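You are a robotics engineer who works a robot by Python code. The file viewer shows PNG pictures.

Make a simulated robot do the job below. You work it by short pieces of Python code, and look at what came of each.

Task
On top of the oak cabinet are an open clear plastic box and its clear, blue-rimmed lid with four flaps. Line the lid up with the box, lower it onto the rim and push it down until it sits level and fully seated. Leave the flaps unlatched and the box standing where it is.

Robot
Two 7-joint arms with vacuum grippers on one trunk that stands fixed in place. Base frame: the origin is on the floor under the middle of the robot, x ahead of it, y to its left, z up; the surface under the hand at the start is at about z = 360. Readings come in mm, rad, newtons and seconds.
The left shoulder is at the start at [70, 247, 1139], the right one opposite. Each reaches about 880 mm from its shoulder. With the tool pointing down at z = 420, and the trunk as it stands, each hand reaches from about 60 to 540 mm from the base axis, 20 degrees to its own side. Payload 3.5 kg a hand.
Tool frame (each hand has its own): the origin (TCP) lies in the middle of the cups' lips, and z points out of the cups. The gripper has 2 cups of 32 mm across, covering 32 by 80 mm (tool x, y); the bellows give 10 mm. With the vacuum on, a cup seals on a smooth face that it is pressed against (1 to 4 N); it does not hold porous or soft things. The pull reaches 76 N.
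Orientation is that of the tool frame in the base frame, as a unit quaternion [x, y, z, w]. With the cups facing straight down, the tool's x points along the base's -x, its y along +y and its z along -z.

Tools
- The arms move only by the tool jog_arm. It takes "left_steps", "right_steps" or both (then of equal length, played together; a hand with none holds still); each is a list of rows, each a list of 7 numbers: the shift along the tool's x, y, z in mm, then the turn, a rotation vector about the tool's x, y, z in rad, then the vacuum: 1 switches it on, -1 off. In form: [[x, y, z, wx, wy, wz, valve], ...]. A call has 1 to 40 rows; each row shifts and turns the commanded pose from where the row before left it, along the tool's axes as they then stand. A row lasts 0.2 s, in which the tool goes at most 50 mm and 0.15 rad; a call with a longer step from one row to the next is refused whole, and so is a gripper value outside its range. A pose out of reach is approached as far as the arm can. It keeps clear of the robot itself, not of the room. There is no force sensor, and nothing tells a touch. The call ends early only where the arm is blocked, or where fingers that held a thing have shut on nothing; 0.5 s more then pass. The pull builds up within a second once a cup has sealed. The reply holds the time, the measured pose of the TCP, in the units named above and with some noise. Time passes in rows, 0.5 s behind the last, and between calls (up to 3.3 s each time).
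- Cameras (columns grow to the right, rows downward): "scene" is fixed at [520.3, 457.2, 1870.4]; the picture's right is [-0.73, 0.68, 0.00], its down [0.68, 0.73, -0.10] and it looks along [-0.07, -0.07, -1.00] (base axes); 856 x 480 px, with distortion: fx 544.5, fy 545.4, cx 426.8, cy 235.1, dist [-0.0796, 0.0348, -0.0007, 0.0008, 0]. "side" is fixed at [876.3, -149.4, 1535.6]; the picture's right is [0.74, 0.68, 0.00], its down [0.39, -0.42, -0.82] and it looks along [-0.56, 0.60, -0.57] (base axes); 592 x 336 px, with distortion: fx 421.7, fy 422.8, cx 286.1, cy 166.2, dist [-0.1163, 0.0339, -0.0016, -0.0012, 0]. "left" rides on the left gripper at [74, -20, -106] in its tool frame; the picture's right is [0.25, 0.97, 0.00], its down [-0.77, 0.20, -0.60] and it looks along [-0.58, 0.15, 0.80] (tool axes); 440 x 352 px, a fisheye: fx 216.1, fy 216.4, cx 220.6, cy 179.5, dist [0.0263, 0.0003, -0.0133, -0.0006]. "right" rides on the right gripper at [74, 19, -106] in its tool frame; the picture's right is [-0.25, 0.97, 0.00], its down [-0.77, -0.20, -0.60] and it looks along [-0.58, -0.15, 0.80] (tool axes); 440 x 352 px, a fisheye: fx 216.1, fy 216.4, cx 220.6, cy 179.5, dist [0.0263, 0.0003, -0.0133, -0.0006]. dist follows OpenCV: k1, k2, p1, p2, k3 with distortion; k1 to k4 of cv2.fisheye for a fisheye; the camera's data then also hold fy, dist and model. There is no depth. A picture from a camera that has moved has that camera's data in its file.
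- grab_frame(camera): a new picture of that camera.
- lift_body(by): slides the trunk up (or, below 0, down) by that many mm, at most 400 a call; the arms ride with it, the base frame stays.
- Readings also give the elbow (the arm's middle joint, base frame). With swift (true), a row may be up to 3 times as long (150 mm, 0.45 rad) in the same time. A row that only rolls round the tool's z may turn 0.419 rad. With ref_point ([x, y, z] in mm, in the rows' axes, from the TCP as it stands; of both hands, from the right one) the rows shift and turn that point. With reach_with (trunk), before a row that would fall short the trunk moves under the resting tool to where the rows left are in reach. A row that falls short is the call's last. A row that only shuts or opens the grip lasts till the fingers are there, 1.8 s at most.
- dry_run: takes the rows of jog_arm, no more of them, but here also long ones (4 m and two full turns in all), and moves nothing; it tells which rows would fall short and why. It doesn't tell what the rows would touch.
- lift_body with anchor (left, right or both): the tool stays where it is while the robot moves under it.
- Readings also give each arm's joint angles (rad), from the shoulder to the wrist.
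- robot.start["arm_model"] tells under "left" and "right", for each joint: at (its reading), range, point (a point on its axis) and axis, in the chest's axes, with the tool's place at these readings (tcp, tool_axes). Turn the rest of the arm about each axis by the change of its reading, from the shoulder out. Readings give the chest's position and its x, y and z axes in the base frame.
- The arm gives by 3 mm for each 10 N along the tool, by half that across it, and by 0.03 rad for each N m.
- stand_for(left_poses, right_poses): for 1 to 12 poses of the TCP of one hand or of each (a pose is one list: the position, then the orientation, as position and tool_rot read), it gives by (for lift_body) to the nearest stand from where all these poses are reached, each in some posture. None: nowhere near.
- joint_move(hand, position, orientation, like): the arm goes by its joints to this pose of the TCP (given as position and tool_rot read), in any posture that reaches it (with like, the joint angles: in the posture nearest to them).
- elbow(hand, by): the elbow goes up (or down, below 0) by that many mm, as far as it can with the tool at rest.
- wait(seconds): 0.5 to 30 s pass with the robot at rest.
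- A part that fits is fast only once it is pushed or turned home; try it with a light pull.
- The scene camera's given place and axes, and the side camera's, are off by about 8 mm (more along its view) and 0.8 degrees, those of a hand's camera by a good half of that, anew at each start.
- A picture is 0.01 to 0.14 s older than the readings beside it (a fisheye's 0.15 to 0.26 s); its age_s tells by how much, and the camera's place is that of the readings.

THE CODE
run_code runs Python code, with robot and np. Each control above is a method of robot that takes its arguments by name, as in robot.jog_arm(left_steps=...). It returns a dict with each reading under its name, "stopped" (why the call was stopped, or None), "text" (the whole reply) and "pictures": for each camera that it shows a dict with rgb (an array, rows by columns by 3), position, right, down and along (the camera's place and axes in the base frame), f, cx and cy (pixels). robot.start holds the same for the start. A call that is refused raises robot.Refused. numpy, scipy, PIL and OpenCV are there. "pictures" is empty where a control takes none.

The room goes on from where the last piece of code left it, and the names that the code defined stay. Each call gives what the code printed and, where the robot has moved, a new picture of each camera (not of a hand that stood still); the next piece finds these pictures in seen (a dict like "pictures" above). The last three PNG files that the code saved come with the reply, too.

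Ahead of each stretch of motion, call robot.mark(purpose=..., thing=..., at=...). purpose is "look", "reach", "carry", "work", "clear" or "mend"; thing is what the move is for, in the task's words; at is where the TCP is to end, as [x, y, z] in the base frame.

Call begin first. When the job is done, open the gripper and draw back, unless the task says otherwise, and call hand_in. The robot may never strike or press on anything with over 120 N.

Request:
begin()

```text
The code runs in /workdir/runs/start0.
time: 0.0
left_position: [394.2, 498.5, 1179.1]
left_tool_rot: [0.0, 1.0, 0.0, 0.0]
left_joint angles: [2.763, -0.054, -1.054, 1.792, -0.794, -1.065, -0.29]
left_elbow: [217.0, 253.3, 1463.6]
right_position: [522.4, 16.3, 1135.8]
right_tool_rot: [0.001, 1.0, 0.001, -0.001]
right_joint angles: [2.433, -0.11, 0.997, 1.307, 1.169, -0.997, -0.206]
right_elbow: [312.4, -181.4, 1394.9]
trunk travel left (down, up): [-635.0, 205.0]
chest position: [0.1, -0.6, 1140.2]
chest axes: [[1.0, 0.0004, -0.0001], [-0.0004, 1.0, -0.0001], [0.0001, 0.0001, 1.0]]
at 0 s; pictures: scene, right, left, side
```

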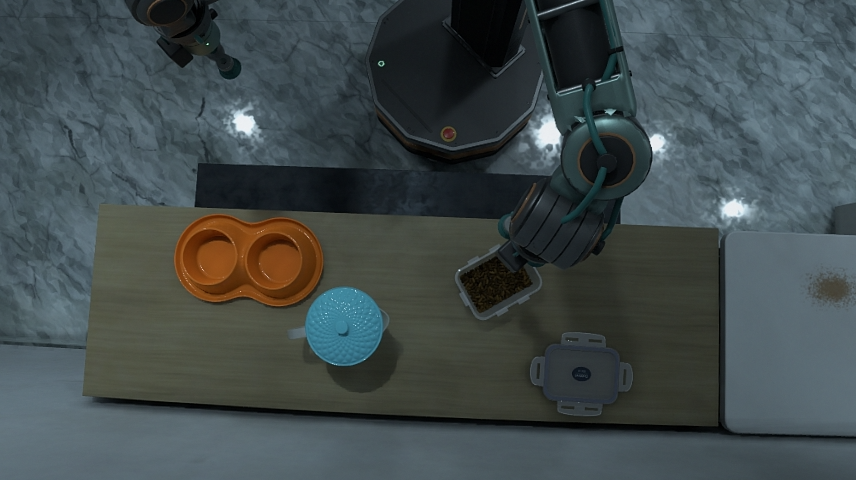

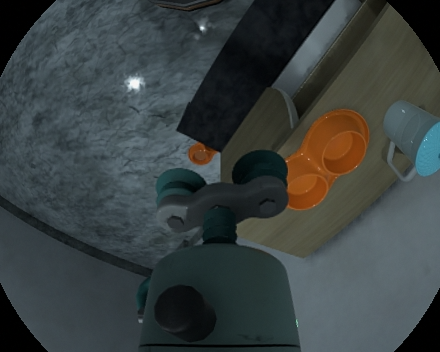

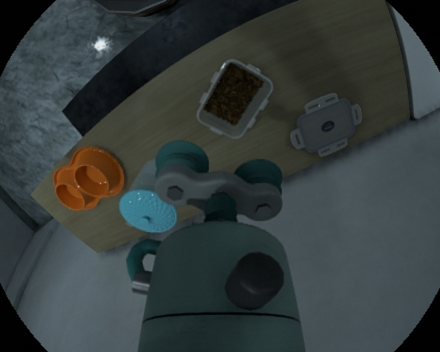

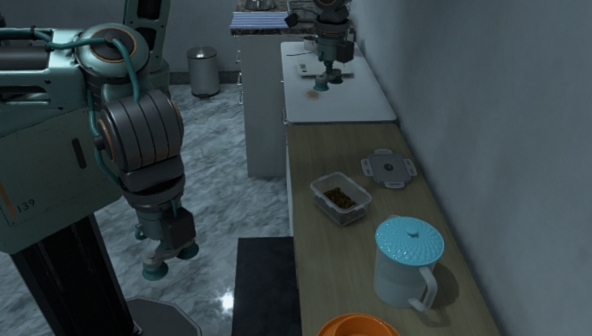

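```python
from PIL import Image
import cv2
S=robot.start
print(S.keys())
P=S['pictures']
for k,p in P.items():
    print(k,{a:b for a,b in p.items() if a!='rgb'})
print(S['arm_model'])
def crop(p,box,s,name,gain=1.6):
    im=np.clip(p['rgb'].astype(float)*gain,0,255).astype(np.uint8)
    im=Image.fromarray(im).crop(box); im=im.resize((im.width*s,im.height*s),Image.BICUBIC); im.save(name)
crop(P['scene'],(440,230,660,430),5,'a.png')
crop(P['side'],(290,130,440,240),7,'b.png')
crop(P['left'],(180,40,380,180),6,'c.png',2)
```

```text
dict_keys(['stopped', 'text', 'time', 'left_position', 'left_tool_rot', 'left_joint angles', 'left_elbow', 'right_position', 'right_tool_rot', 'right_joint angles', 'right_elbow', 'trunk travel left (down, up)', 'chest position', 'chest axes', 'pictures', 'arm_model'])
scene {'position': array([ 520.3,  457.2, 1870.4]), 'right': array([-0.7316,  0.6817,  0.    ]), 'down': array([ 0.6786,  0.7282, -0.0955]), 'along': array([-0.0651, -0.0699, -0.9954]), 'f': 544.5, 'cx': 426.8, 'cy': 235.1, 'fy': 545.4, 'dist': array([-0.0796,  0.0348, -0.0007,  0.0008,  0.    ]), 'model': 'radial', 'age_s': 0.084}
right {'position': array([ 447.6,   34.7, 1241.5]), 'right': array([2.541e-01, 9.672e-01, 4.000e-04]), 'down': array([ 0.7701, -0.2026,  0.6048]), 'along': array([ 0.5851, -0.1534, -0.7964]), 'f': 216.1, 'cx': 220.6, 'cy': 179.5, 'fy': 216.4, 'dist': array([ 0.0263,  0.0003, -0.0133, -0.0006]), 'model': 'fisheye', 'age_s': 0.24}
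left {'position': array([ 319.8,  479.6, 1286.2]), 'right': array([-2.535e-01,  9.673e-01,  1.000e-04]), 'down': array([0.7702, 0.2017, 0.6051]), 'along': array([ 0.5853,  0.1534, -0.7962]), 'f': 216.1, 'cx': 220.6, 'cy': 179.5, 'fy': 216.4, 'dist': array([ 0.0263,  0.0003, -0.0133, -0.0006]), 'model': 'fisheye', 'age_s': 0.236}
side {'position': array([ 876.3, -149.4, 1535.6]), 'right': array([0.7365, 0.6764, 0.    ]), 'down': array([ 0.3858, -0.4201, -0.8214]), 'along': array([-0.5556,  0.605 , -0.5703]), 'f': 421.7, 'cx': 286.1, 'cy': 166.2, 'fy': 422.8, 'dist': array([-0.1163,  0.0339, -0.0016, -0.0012,  0.    ]), 'model': 'radial', 'age_s': 0.094}
{'left': {'at': [2.76373, -0.05463, -1.05366, 1.79333, -0.7943, -1.06465, -0.28903], 'range': [[-1.15192, 2.96706], [-0.40143, 2.56563], [-2.56563, 2.56563], [0.03491, 2.51327], [-1.46608, 1.46608], [-2.00713, 2.00713], [-3.00197, 3.00197]], 'point': [[69.8, 174.0, 0.1], [69.8, 246.5, 0.1], [109.3, 240.7, 99.6], [216.3, 254.0, 327.4], [329.0, 478.1, 267.6], [394.2, 497.5, 230.0], [394.2, 497.5, 175.0]], 'axis': [[0.0, -1.0, -0.0001], [-0.9295, -0.0001, 0.3689], [-0.3683, 0.0547, -0.9281], [-0.798, 0.4936, 0.3458], [0.4645, 0.1382, 0.8747], [0.2853, -0.9584, -0.0001], [-0.0002, -0.0002, 1.0]], 'slides': [False, False, False, False, False, False, False], 'tcp': [394.2, 497.6, 40.0], 'tool_axes': [[-1.0, -0.0003, -0.0002], [-0.0003, 1.0, 0.0002], [0.0002, 0.0002, -1.0]]}, 'right': {'at': [2.43334, -0.11013, 0.99588, 1.30708, 1.16902, -0.99623, -0.20612], 'range': [[-1.15192, 2.96706], [-0.40143, 2.56563], [-2.56563, 2.56563], [0.03491, 2.51327], [-1.46608, 1.46608], [-2.00713, 2.00713], [-3.00197, 3.00197]], 'point': [[69.8, -174.4, 0.1], [69.8, -246.9, 0.0], [139.1, -235.1, 81.0], [311.7, -181.7, 256.6], [458.7, 28.3, 228.4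], [522.6, 15.0, 186.1], [522.6, 15.1, 131.1]], 'axis': [[0.0, -1.0, -0.0001], [0.7596, 0.0001, -0.6503], [0.6464, 0.1098, 0.7551], [-0.6763, 0.5405, 0.5005], [-0.532, 0.1114, -0.8394], [-0.2044, -0.9789, -0.0004], [0.0, 0.0004, -1.0]], 'slides': [False, False, False, False, False, False, False], 'tcp': [522.6, 15.1, -3.9], 'tool_axes': [[-1.0, -0.0004, 0.0], [-0.0004, 1.0, 0.0004], [0.0, 0.0004, -1.0]]}}
at 0 s; pictures: a.png, b.png, c.png
```

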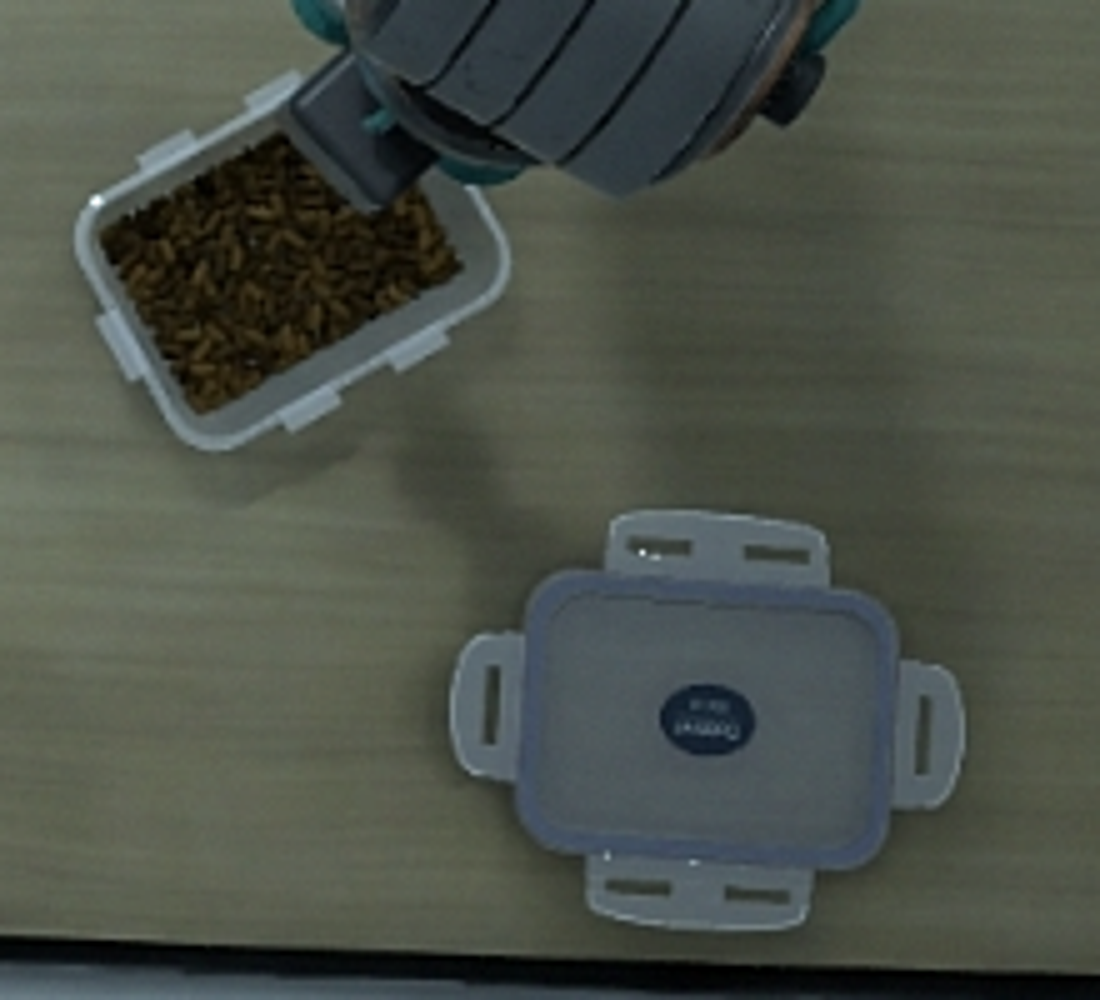

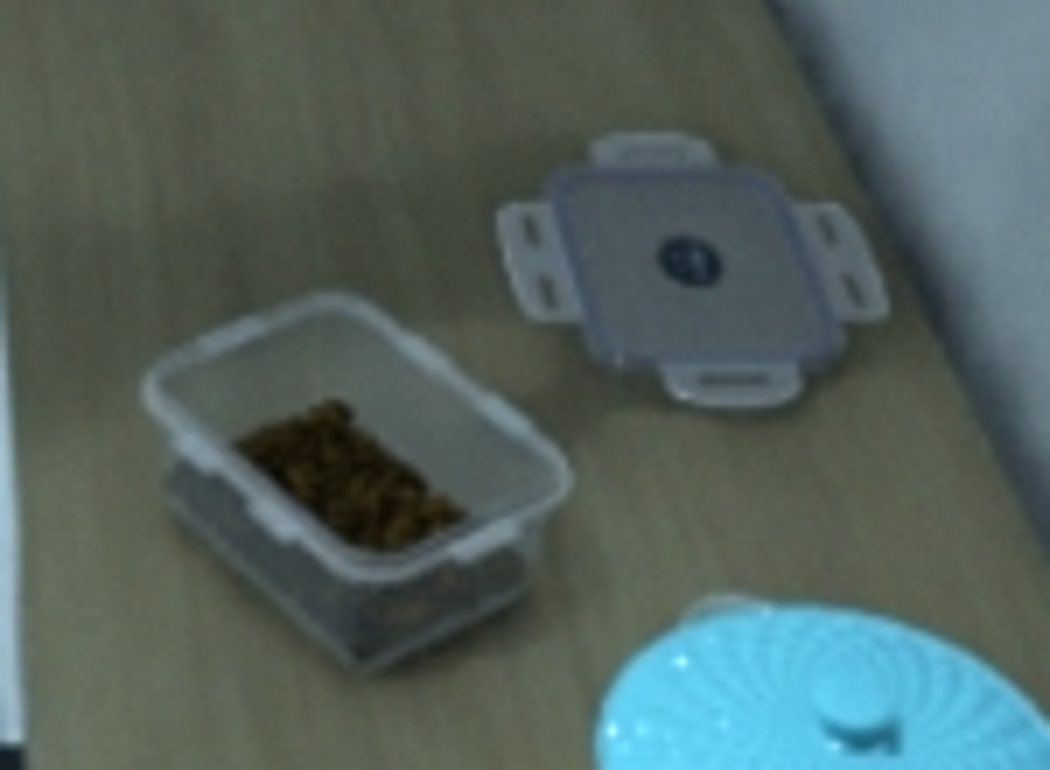

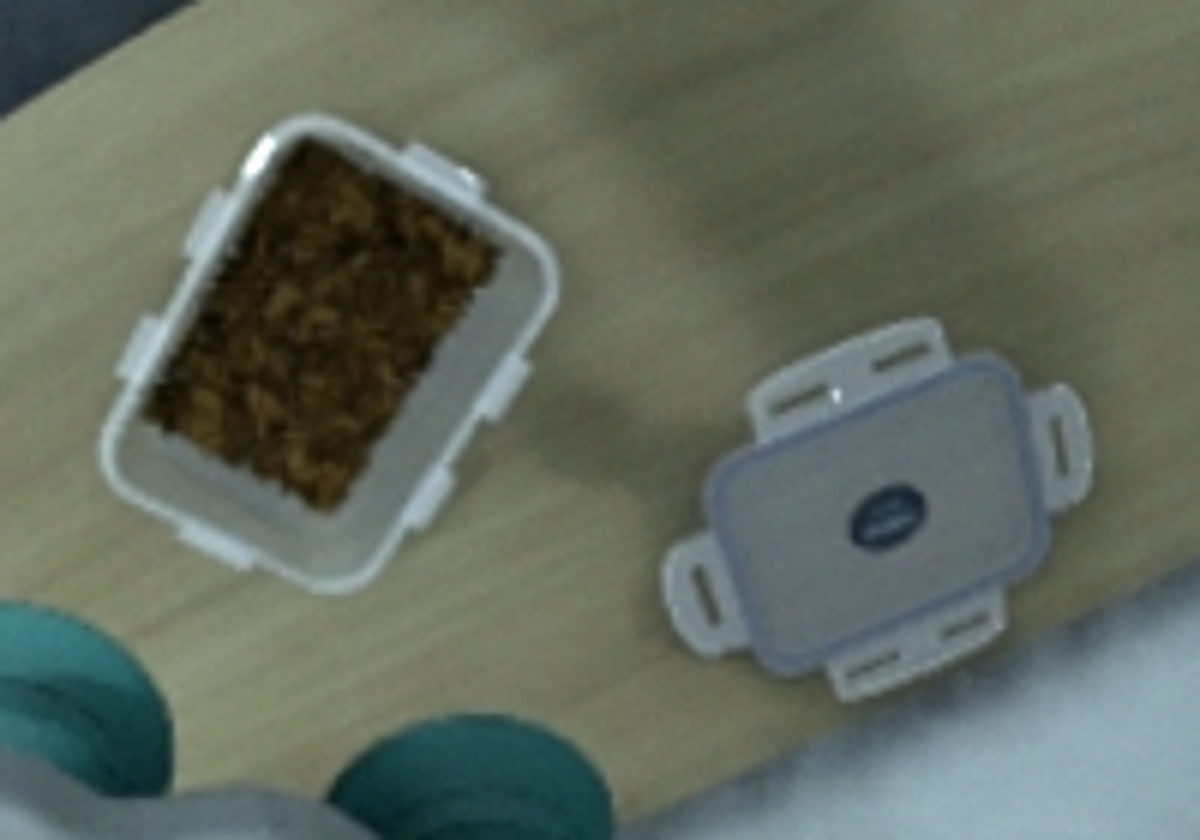

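```python
from scipy.spatial.transform import Rotation as Rot
from scipy.optimize import least_squares
def camR(p): 
    R=np.array([p['right'],p['down'],p['along']],float)
    u,s,vt=np.linalg.svd(R); return u@vt
def proj(p,X):
    X=np.atleast_2d(X); c=(X-p['position'])@camR(p).T
    d=p['dist']
    if p['model']=='fisheye':
        r=np.hypot(c[:,0],c[:,1]); th=np.arctan2(r,c[:,2])
        td=th*(1+d[0]*th**2+d[1]*th**4+d[2]*th**6+d[3]*th**8)
        x=c[:,0]/np.maximum(r,1e-9)*td; y=c[:,1]/np.maximum(r,1e-9)*td
    else:
        a=c[:,0]/c[:,2]; b=c[:,1]/c[:,2]; r2=a*a+b*b
        k=1+d[0]*r2+d[1]*r2**2+d[4]*r2**3
        x=a*k+2*d[2]*a*b+d[3]*(r2+2*a*a); y=b*k+d[2]*(r2+2*b*b)+2*d[3]*a*b
    return np.c_[p['f']*x+p['cx'],p['fy']*y+p['cy']]
def ray(p,uv):
    uv=np.atleast_2d(np.array(uv,float))
    K=np.array([[p['f'],0,p['cx']],[0,p['fy'],p['cy']],[0,0,1]])
    if p['model']=='fisheye': n=cv2.fisheye.undistortPoints(uv[:,None,:],K,np.array(p['dist'],float))[:,0]
    else: n=cv2.undistortPointsIter(uv[:,None,:],K,np.array(p['dist'],float),None,None,(3,50,1e-9))[:,0]
    d=np.c_[n,np.ones(len(n))]@camR(p); return d/np.linalg.norm(d,axis=1)[:,None]
def onz(p,uv,z):
    d=ray(p,uv); t=(z-p['position'][2])/d[:,2]; return p['position']+d*t[:,None]
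def tri(obs):
    A=np.zeros((3,3));b=np.zeros(3)
    for p,uv in obs:
        d=ray(p,uv)[0]; M=np.eye(3)-np.outer(d,d); A+=M;b+=M@p['position']
    X=np.linalg.solve(A,b)
    return X,[np.round(proj(p,X)[0]-uv,1) for p,uv in obs]
def avg(cam,n=8):
    fs=[robot.grab_frame(camera=cam) for i in range(n)]
    ps=[f['pictures'][cam] for f in fs]
    p=dict(ps[-1]); p['rgb']=np.mean([q['rgb'].astype(float) for q in ps],0)
    for k in ['position','right','down','along']: p[k]=np.mean([q[k] for q in ps],0)
    p['last']={k:v for k,v in fs[-1].items() if k!='pictures'}
    return p
A0={c:avg(c) for c in ['scene','side','left','right']}
print(A0['left']['last'], A0['left']['position'])
def cp(box,s,x,y): return np.array([box[0]+(x+.5)/s-.5,box[1]+(y+.5)/s-.5])
a=lambda x,y:(A0['scene'],cp((440,230),5,x,y)); b=lambda x,y:(A0['side'],cp((290,130),7,x,y)); c=lambda x,y:(A0['left'],cp((180,40),6,x,y))
print('logo',tri([a(707,720),b(691,262),c(888,517)]))
print('tab near',tri([a(119,347),b(487,541),c(215,548)]))
print('tab',tri([a(313,411),b(507,412),c(432,498)]))
print('tab',tri([a(420,350),b(425,350),c(508,386)]))
print('tab',tri([a(166,151),b(272,521),c(137,347)]))
print('tab',tri([a(272,90),b(195,452),c(205,224)]))
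crop(A0['scene'],(0,0,856,480),2,'a.png')
crop(A0['side'],(0,0,592,336),3,'b.png')
crop(A0['left'],(0,0,440,352),3,'c.png',2)
```

```text
{'stopped': None, 'text': 'taken', 'taken': ''} [ 319.8  479.6 1286.2]
logo (array([424.91559717, 768.06275466, 850.81906829]), [array([-2.3,  1.3]), array([-1.4,  0.2]), array([1.7, 0.2])])
tab near (array([491.06221811, 516.26620264, 900.00692934]), [array([-1.8,  1.6]), array([-1.7, -0.4]), array([ 1.1, -0.1])])
tab (array([456.1520767 , 579.47425187, 899.35551714]), [array([-1.9,  1.4]), array([-1.6, -0.2]), array([1.3, 0.1])])
tab (array([413.37112738, 590.15150206, 899.28577738]), [array([-1.8,  1.4]), array([-1.5, -0.2]), array([1.3, 0. ])])
tab (array([431.16414431, 477.03716794, 899.66604982]), [array([-1.9,  1.5]), array([-1.6, -0.5]), array([ 1.2, -0.2])])
tab (array([388.97783466, 487.49375811, 900.48013343]), [array([-1.9,  1.8]), array([-1.6, -0.5]), array([ 1.1, -0.4])])
at 0 s; pictures: a.png, b.png, c.png
```

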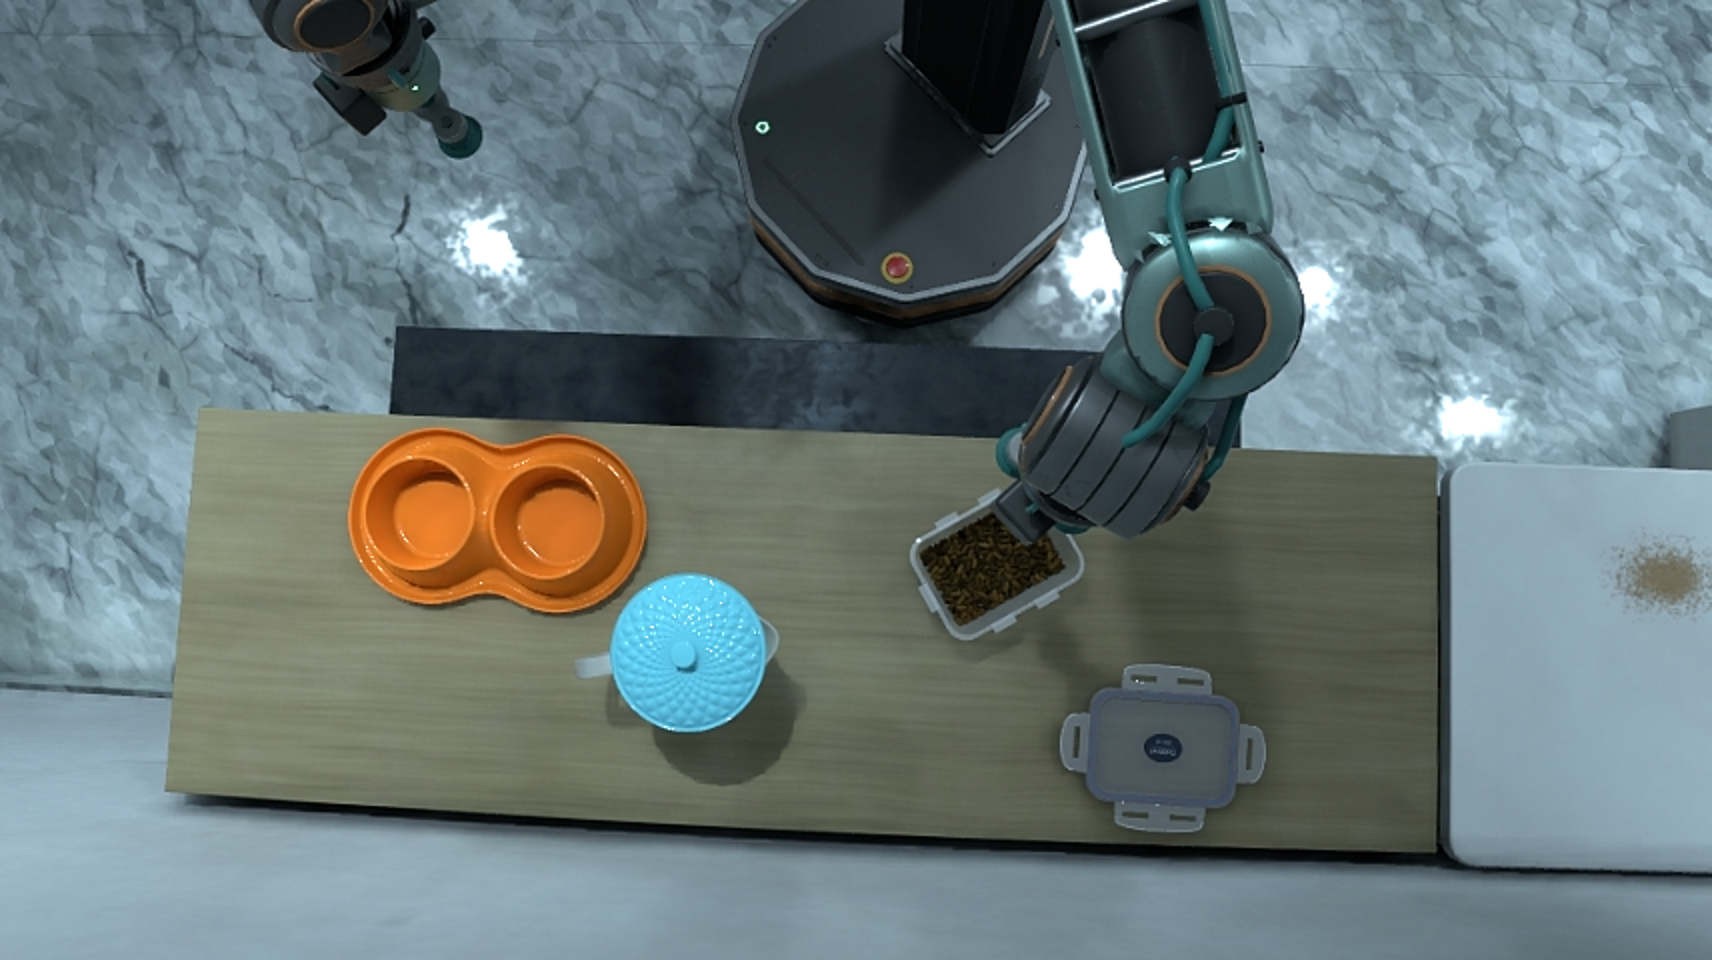

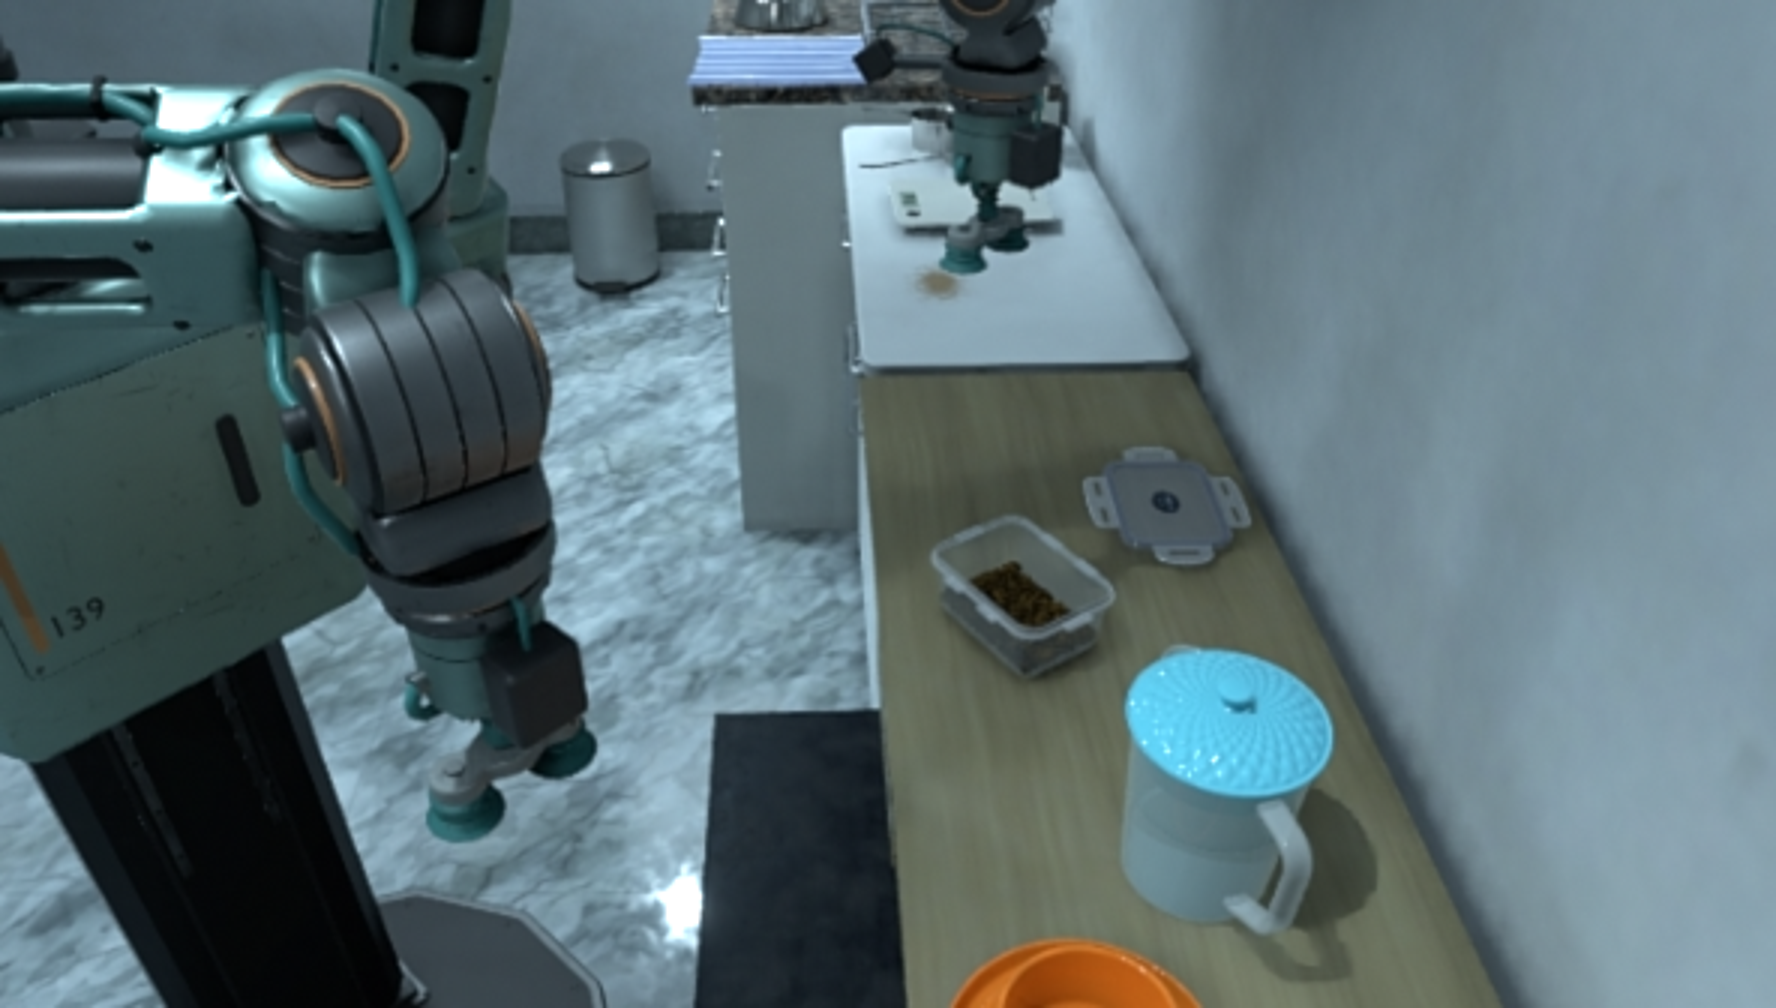

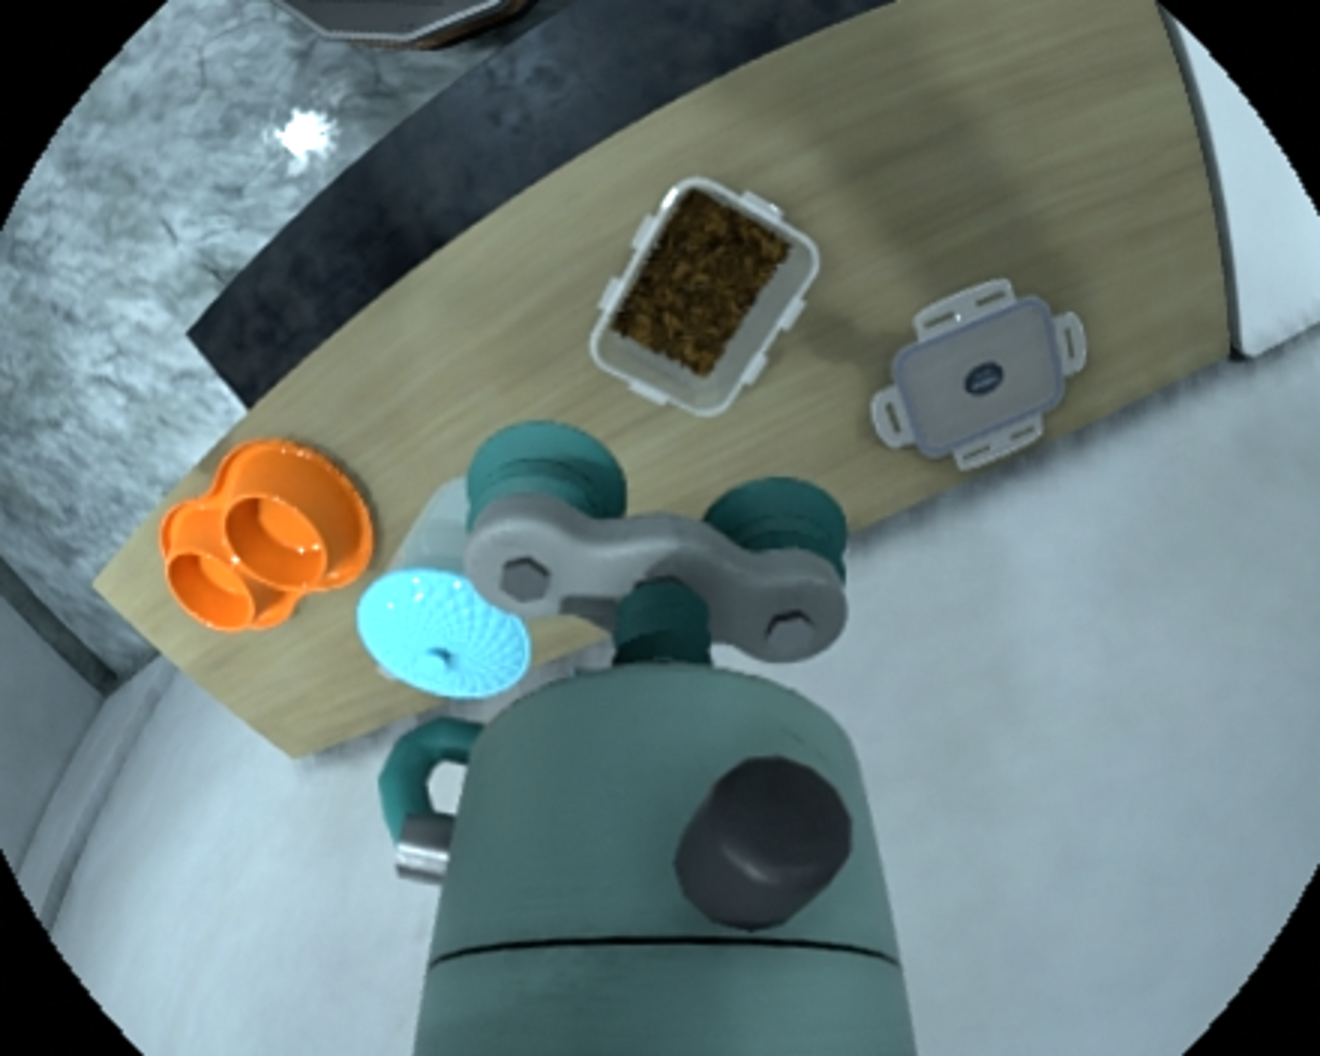

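```python
sc=A0['scene']
L=onz(sc,[a(491,705)[1],a(923,735)[1],a(660,548)[1],a(777,554)[1],a(638,888)[1],a(757,895)[1]],850); print(L, L.mean(0))
d=L[1]-L[0]; print(np.degrees(np.arctan2(d[1],d[0])))
E=onz(sc,[(83,396),(718,426),(718,228.5),(100,204)],840); print(E)
n=np.cross(E[1]-E[0],[0,0,1]); n/=np.linalg.norm(n); print(n,(E[0]-L.mean(0))@n)
def overlay(p,box,s,name,curves,gain=1.8,pts=None):
    im=np.clip(np.asarray(p['rgb'],float)*gain,0,255).astype(np.uint8)
    im=Image.fromarray(im).crop(box); im=np.array(im.resize((im.width*s,im.height*s),Image.BICUBIC))
    cols=[(255,0,0),(255,255,0),(0,255,0),(255,0,255),(0,255,255)]
    for i,C in enumerate(curves):
        uv=(proj(p,C)-np.array(box[:2])+.5)*s-.5
        for u in uv:
            if np.all(np.abs(u)<5000): cv2.circle(im,(int(round(u[0])),int(round(u[1]))),1,cols[i%5],-1)
    Image.fromarray(im).save(name)
def Rz(deg): return Rot.from_euler('z',deg,degrees=True)*Rot.from_quat([0,1,0,0])
t=np.linspace(0,2*np.pi,60)
cups=[np.c_[16*np.cos(t),s*24+16*np.sin(t),0*t] for s in(-1,1)]
T0=np.array([394.2,497.6,1180.]); 
overlay(A0['left'],(140,125,300,230),8,'a.png',[Rz(0).apply(c_)+np.array(S['left_position']) for c_ in cups],2.5)
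print(robot.stand_for(left_poses=[[425,768,845]+list(Rz(44).as_quat()),[425,768,950]+list(Rz(44).as_quat()),[422,533,950]+list(Rz(76).as_quat()),[422,533,885]+list(Rz(76).as_quat())]))
def rows_between(p0,R0,p1,R1,n,valve):
    out=[];p=np.array(p0,float);R=R0
    dR=(R0.inv()*R1).as_rotvec()/n; dp=(np.array(p1)-p)/n
    for i in range(n):
        out.append(list(R.inv().apply(dp))+list(dR)+[valve]); R=R*Rot.from_rotvec(dR)
    return out
rows=rows_between(T0,Rz(0),[425,768,950],Rz(44),8,-1)+rows_between([425,768,950],Rz(44),[425,768,845],Rz(44),3,-1)+rows_between([425,768,845],Rz(44),[425,768,950],Rz(44),3,-1)+rows_between([425,768,950],Rz(44),[422,533,950],Rz(76),6,-1)+rows_between([422,533,950],Rz(76),[422,533,885],Rz(76),2,-1)
print(robot.dry_run(left_steps=rows))
print([robot.grab_frame(camera='left')['pictures']['left']['position'] for i in range(3)])
```

```text
[[474.87297283 710.04903847 850.        ]
 [364.95481443 829.79273145 850.        ]
 [388.90457265 711.8613411  850.        ]
 [358.40837472 743.79743296 850.        ]
 [481.40752977 796.20877306 850.        ]
 [450.99411722 828.78310009 850.        ]] [419.92373027 770.08206952 850.        ]
132.5502306407915
[[1144.35317122  162.56193614  840.        ]
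 [ 297.46373925 1024.62171854  840.        ]
 [  30.85149231  760.8820816   840.        ]
 [ 881.03359165  -97.4042417   840.        ]]
[ 0.71335567  0.70080218 -0.        ] 91.02441239060282
{'stopped': None, 'text': 'by: 0.0', 'by': 0.0, 'pictures': {}}
{'stopped': None, 'text': 'every row is in reach', 'every row is in reach': '', 'pictures': {}}
[array([ 319.8,  479.6, 1286.2]), array([ 319.8,  479.6, 1286.2]), array([ 319.8,  479.6, 1286.2])]
at 0 s; pictures: scene, side, a.png
```

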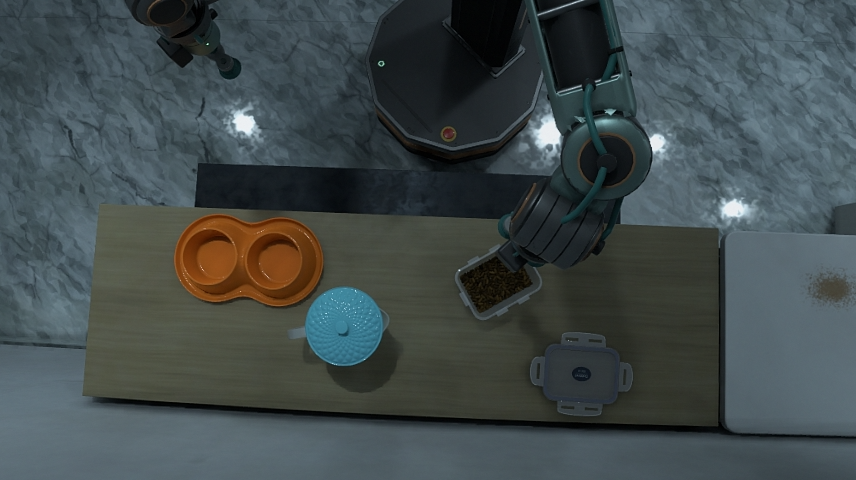

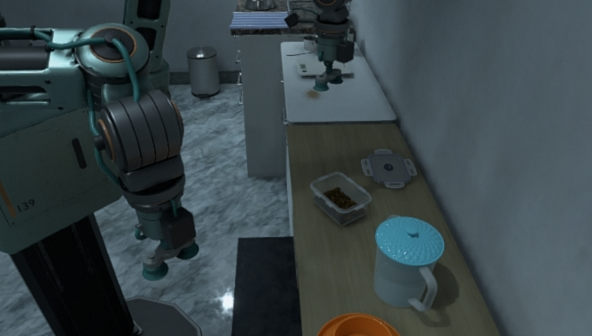

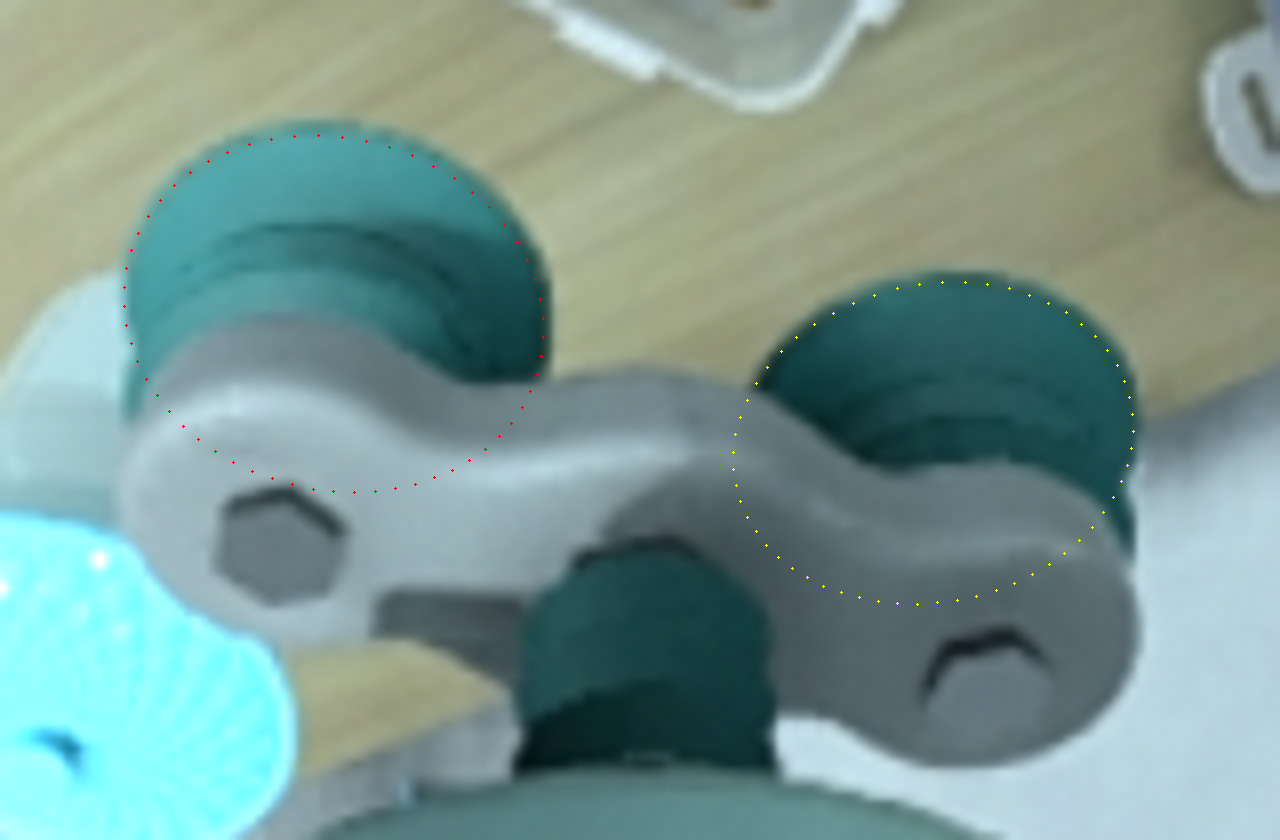

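```python
cmd={'p':np.array([394.2,498.0,1179.8]),'R':Rz(0)}
LOG=[]
def path_rows(poses,valve):
    out=[];p=cmd['p'].copy();R=cmd['R']
    for q,Q in poses:
        out.append([float(v) for v in list(R.inv().apply(np.array(q)-p))+list((R.inv()*Q).as_rotvec())]+[valve]); p=np.array(q,float);R=Q
    return out,p,R
def line(p0,R0,p1,R1,n,ease=True):
    dR=(R0.inv()*R1).as_rotvec(); out=[]
    for i in range(1,n+1):
        s=i/n
        if ease: s=0.5*s+0.5*(3*s*s-2*s**3)
        out.append((np.array(p0)+(np.array(p1)-p0)*s,R0*Rot.from_rotvec(dR*s)))
    return out
def yawtilt(R):
    v=(R*Rot.from_quat([0,1,0,0]).inv()); return np.round(v.as_euler('zyx',degrees=True),2)
def run(poses,valve):
    rows,p,R=path_rows(poses,valve)
    r=robot.jog_arm(left_steps=rows); cmd['p']=p;cmd['R']=R
    LOG.append((p,R,r)); print(r['text']); print('cmd',p.round(1),yawtilt(R),'meas',yawtilt(Rot.from_quat(r['left_tool_rot'])),r['stopped']); return r
def go(p1,R1,n,valve,ease=True): return run(line(cmd['p'],cmd['R'],p1,R1,n,ease),valve)
robot.mark(purpose='reach',thing='blue-rimmed lid',at=[423,768,850])
r=go([407,618,1070],Rz(19),5,-1)
A1={c:avg(c) for c in ['scene','side','left']}
print(A1['left']['position'])
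crop(A1['scene'],(440,230,660,430),5,'a.png')
crop(A1['left'],(0,0,440,352),3,'c.png',2)
```

```text
time: 1.6
left_position: [408.5, 618.4, 1067.1]
left_tool_rot: [-0.166, 0.986, 0.002, 0.0]
left_joint angles: [2.55, 0.269, -1.049, 1.611, -0.635, -0.894, -0.171]
left_elbow: [272.0, 367.5, 1413.6]
right_position: [522.5, 16.3, 1135.7]
right_tool_rot: [0.001, 1.0, 0.001, -0.001]
right_joint angles: [2.433, -0.112, 0.995, 1.306, 1.169, -0.997, -0.206]
right_elbow: [312.4, -181.4, 1394.9]
left joints allow a turn about the tool's z of: [3.142, -4.189]
trunk travel left (down, up): [-635.0, 205.0]
chest position: [0.1, -0.8, 1140.2]
chest axes: [[1.0, 0.0, -0.0001], [0.0, 1.0, 0.0], [0.0001, 0.0, 1.0]]
cmd [ 407.  618. 1070.] [19.  0. -0.] meas [19.11  0.04  0.23] None
[ 343.4  575.1 1173.8]
at 2 s; pictures: scene, left, side, a.png, c.png
```

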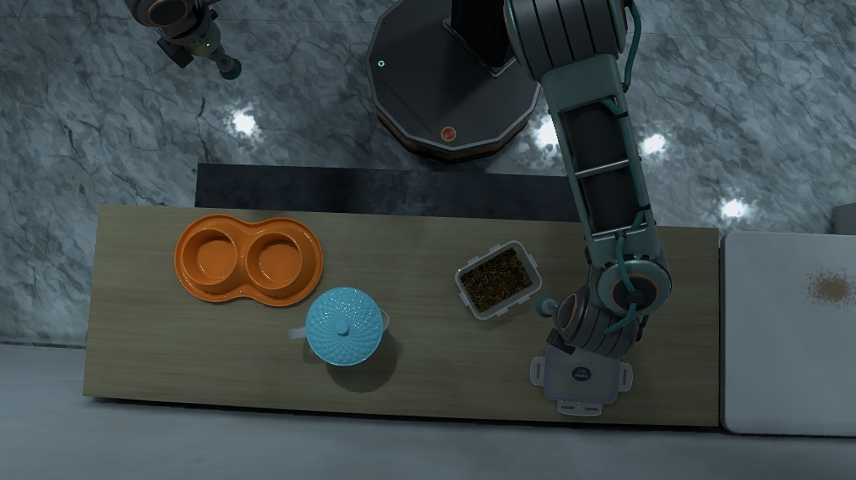

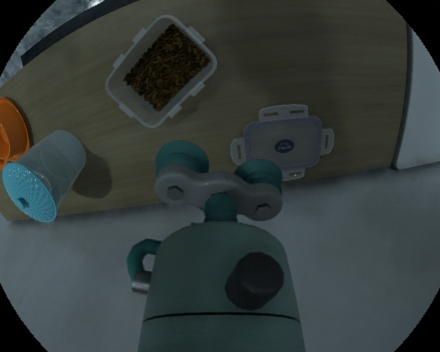

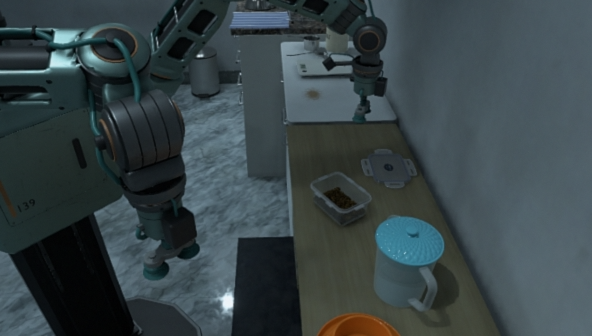

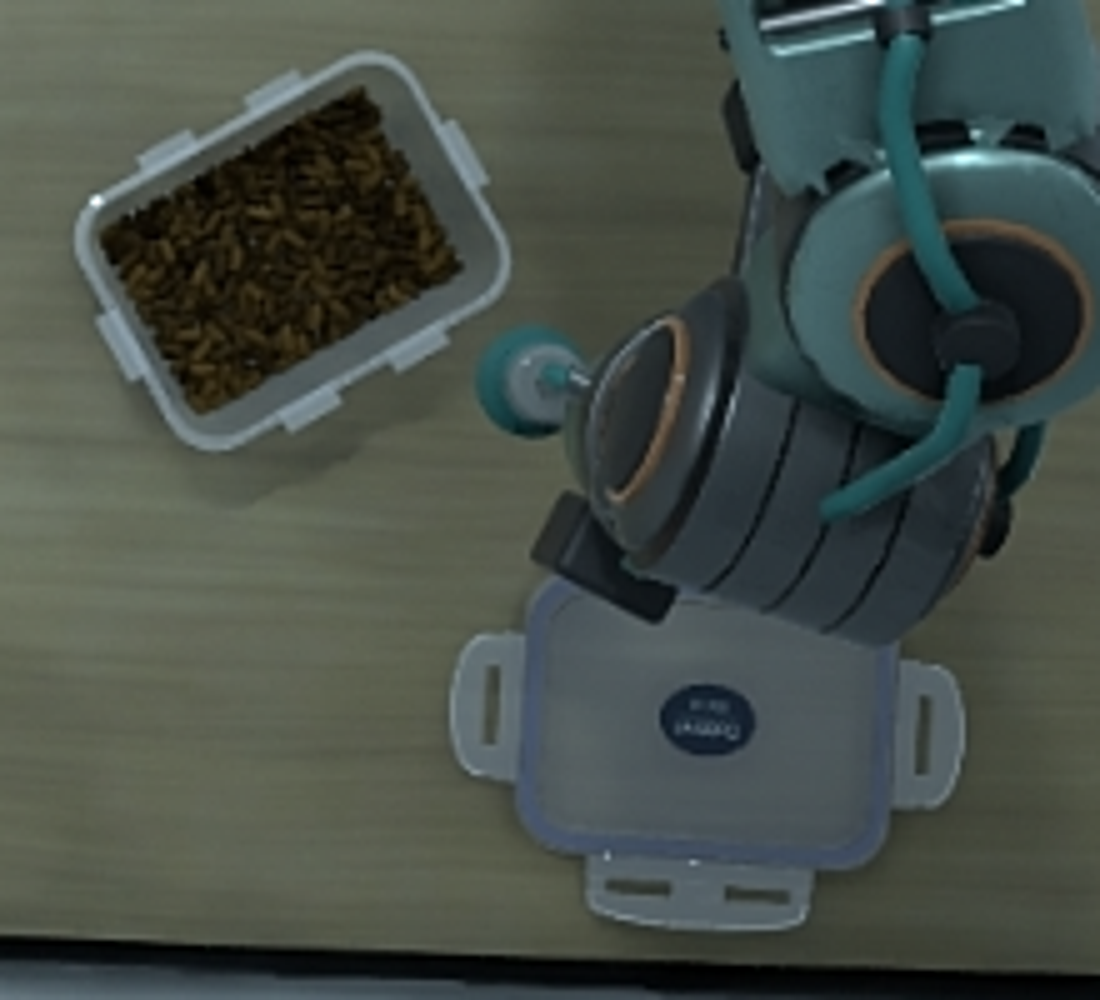

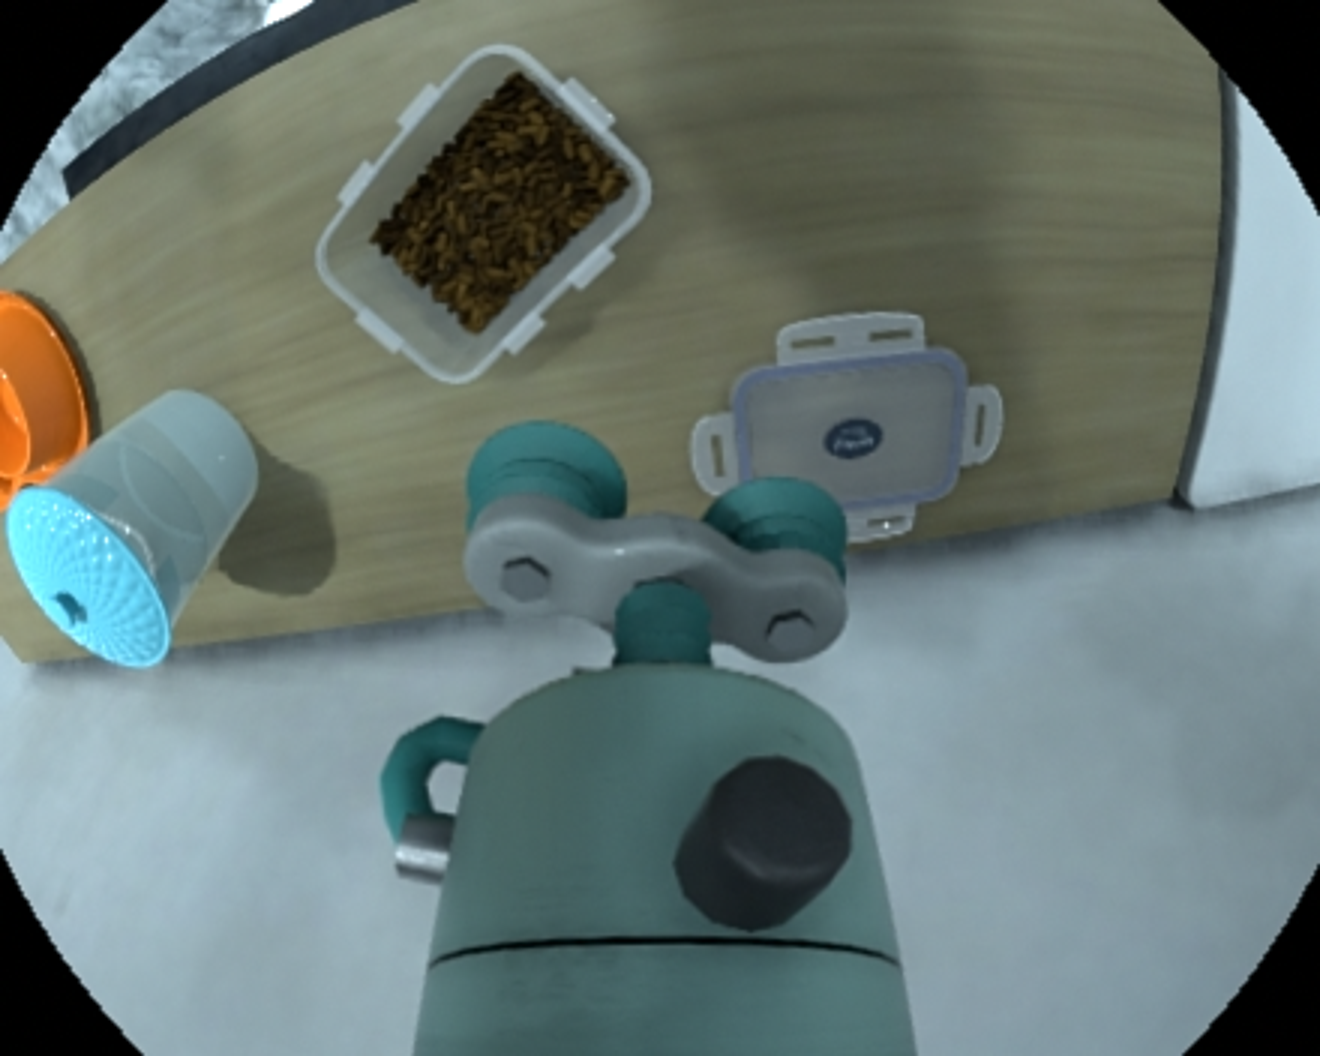

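```python
print(seen['left']['position'], r['pictures'].keys(), [v['position'] for v in r['pictures'].values()])
from scipy.ndimage import map_coordinates
def rect(p,c,yaw,hw=100,hh=85,res=0.25,gain=2.0,R=None):
    # image x = object's long axis (tool y), image y = -(tool x)
    R=Rz(yaw) if R is None else R
    u=np.arange(-hw,hw+1e-6,res);v=np.arange(-hh,hh+1e-6,res);U,V=np.meshgrid(u,v)
    X=R.apply(np.c_[-V.ravel(),U.ravel(),0*U.ravel()])+c
    uv=proj(p,X).astype(np.float32)
    im=cv2.remap(np.asarray(p['rgb'],np.float32),uv[:,0].reshape(U.shape),uv[:,1].reshape(U.shape),cv2.INTER_CUBIC)
    return np.clip(im*gain,0,255).astype(np.uint8)
def grid(im,res=0.25,step=10):
    im=im.copy();h,w=im.shape[:2];cx,cy=w//2,h//2;k=int(round(step/res))
    for x in range(cx%k,w,k):
        for y in range(cy%k,h,k): cv2.circle(im,(x,y),1,(255,0,0) if (x==cx or y==cy) else (255,255,0),-1)
    return im
ims=[grid(rect(p,[422,533,900],76,85,70)) for p in (A1['scene'],A1['side'],A0['left'],A1['left'])]
Image.fromarray(np.vstack([np.hstack(ims[:2]),np.hstack(ims[2:])])).save('a.png')
ims=[grid(rect(p,[425,768,850],42.5,105,85)) for p in (A0['scene'],A1['side'],A0['left'],A1['left'])]
Image.fromarray(np.vstack([np.hstack(ims[:2]),np.hstack(ims[2:])])).save('b.png')
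```

```text
[ 343.4  575.1 1173.8] dict_keys([]) []
at 2 s; pictures: a.png, b.png
```

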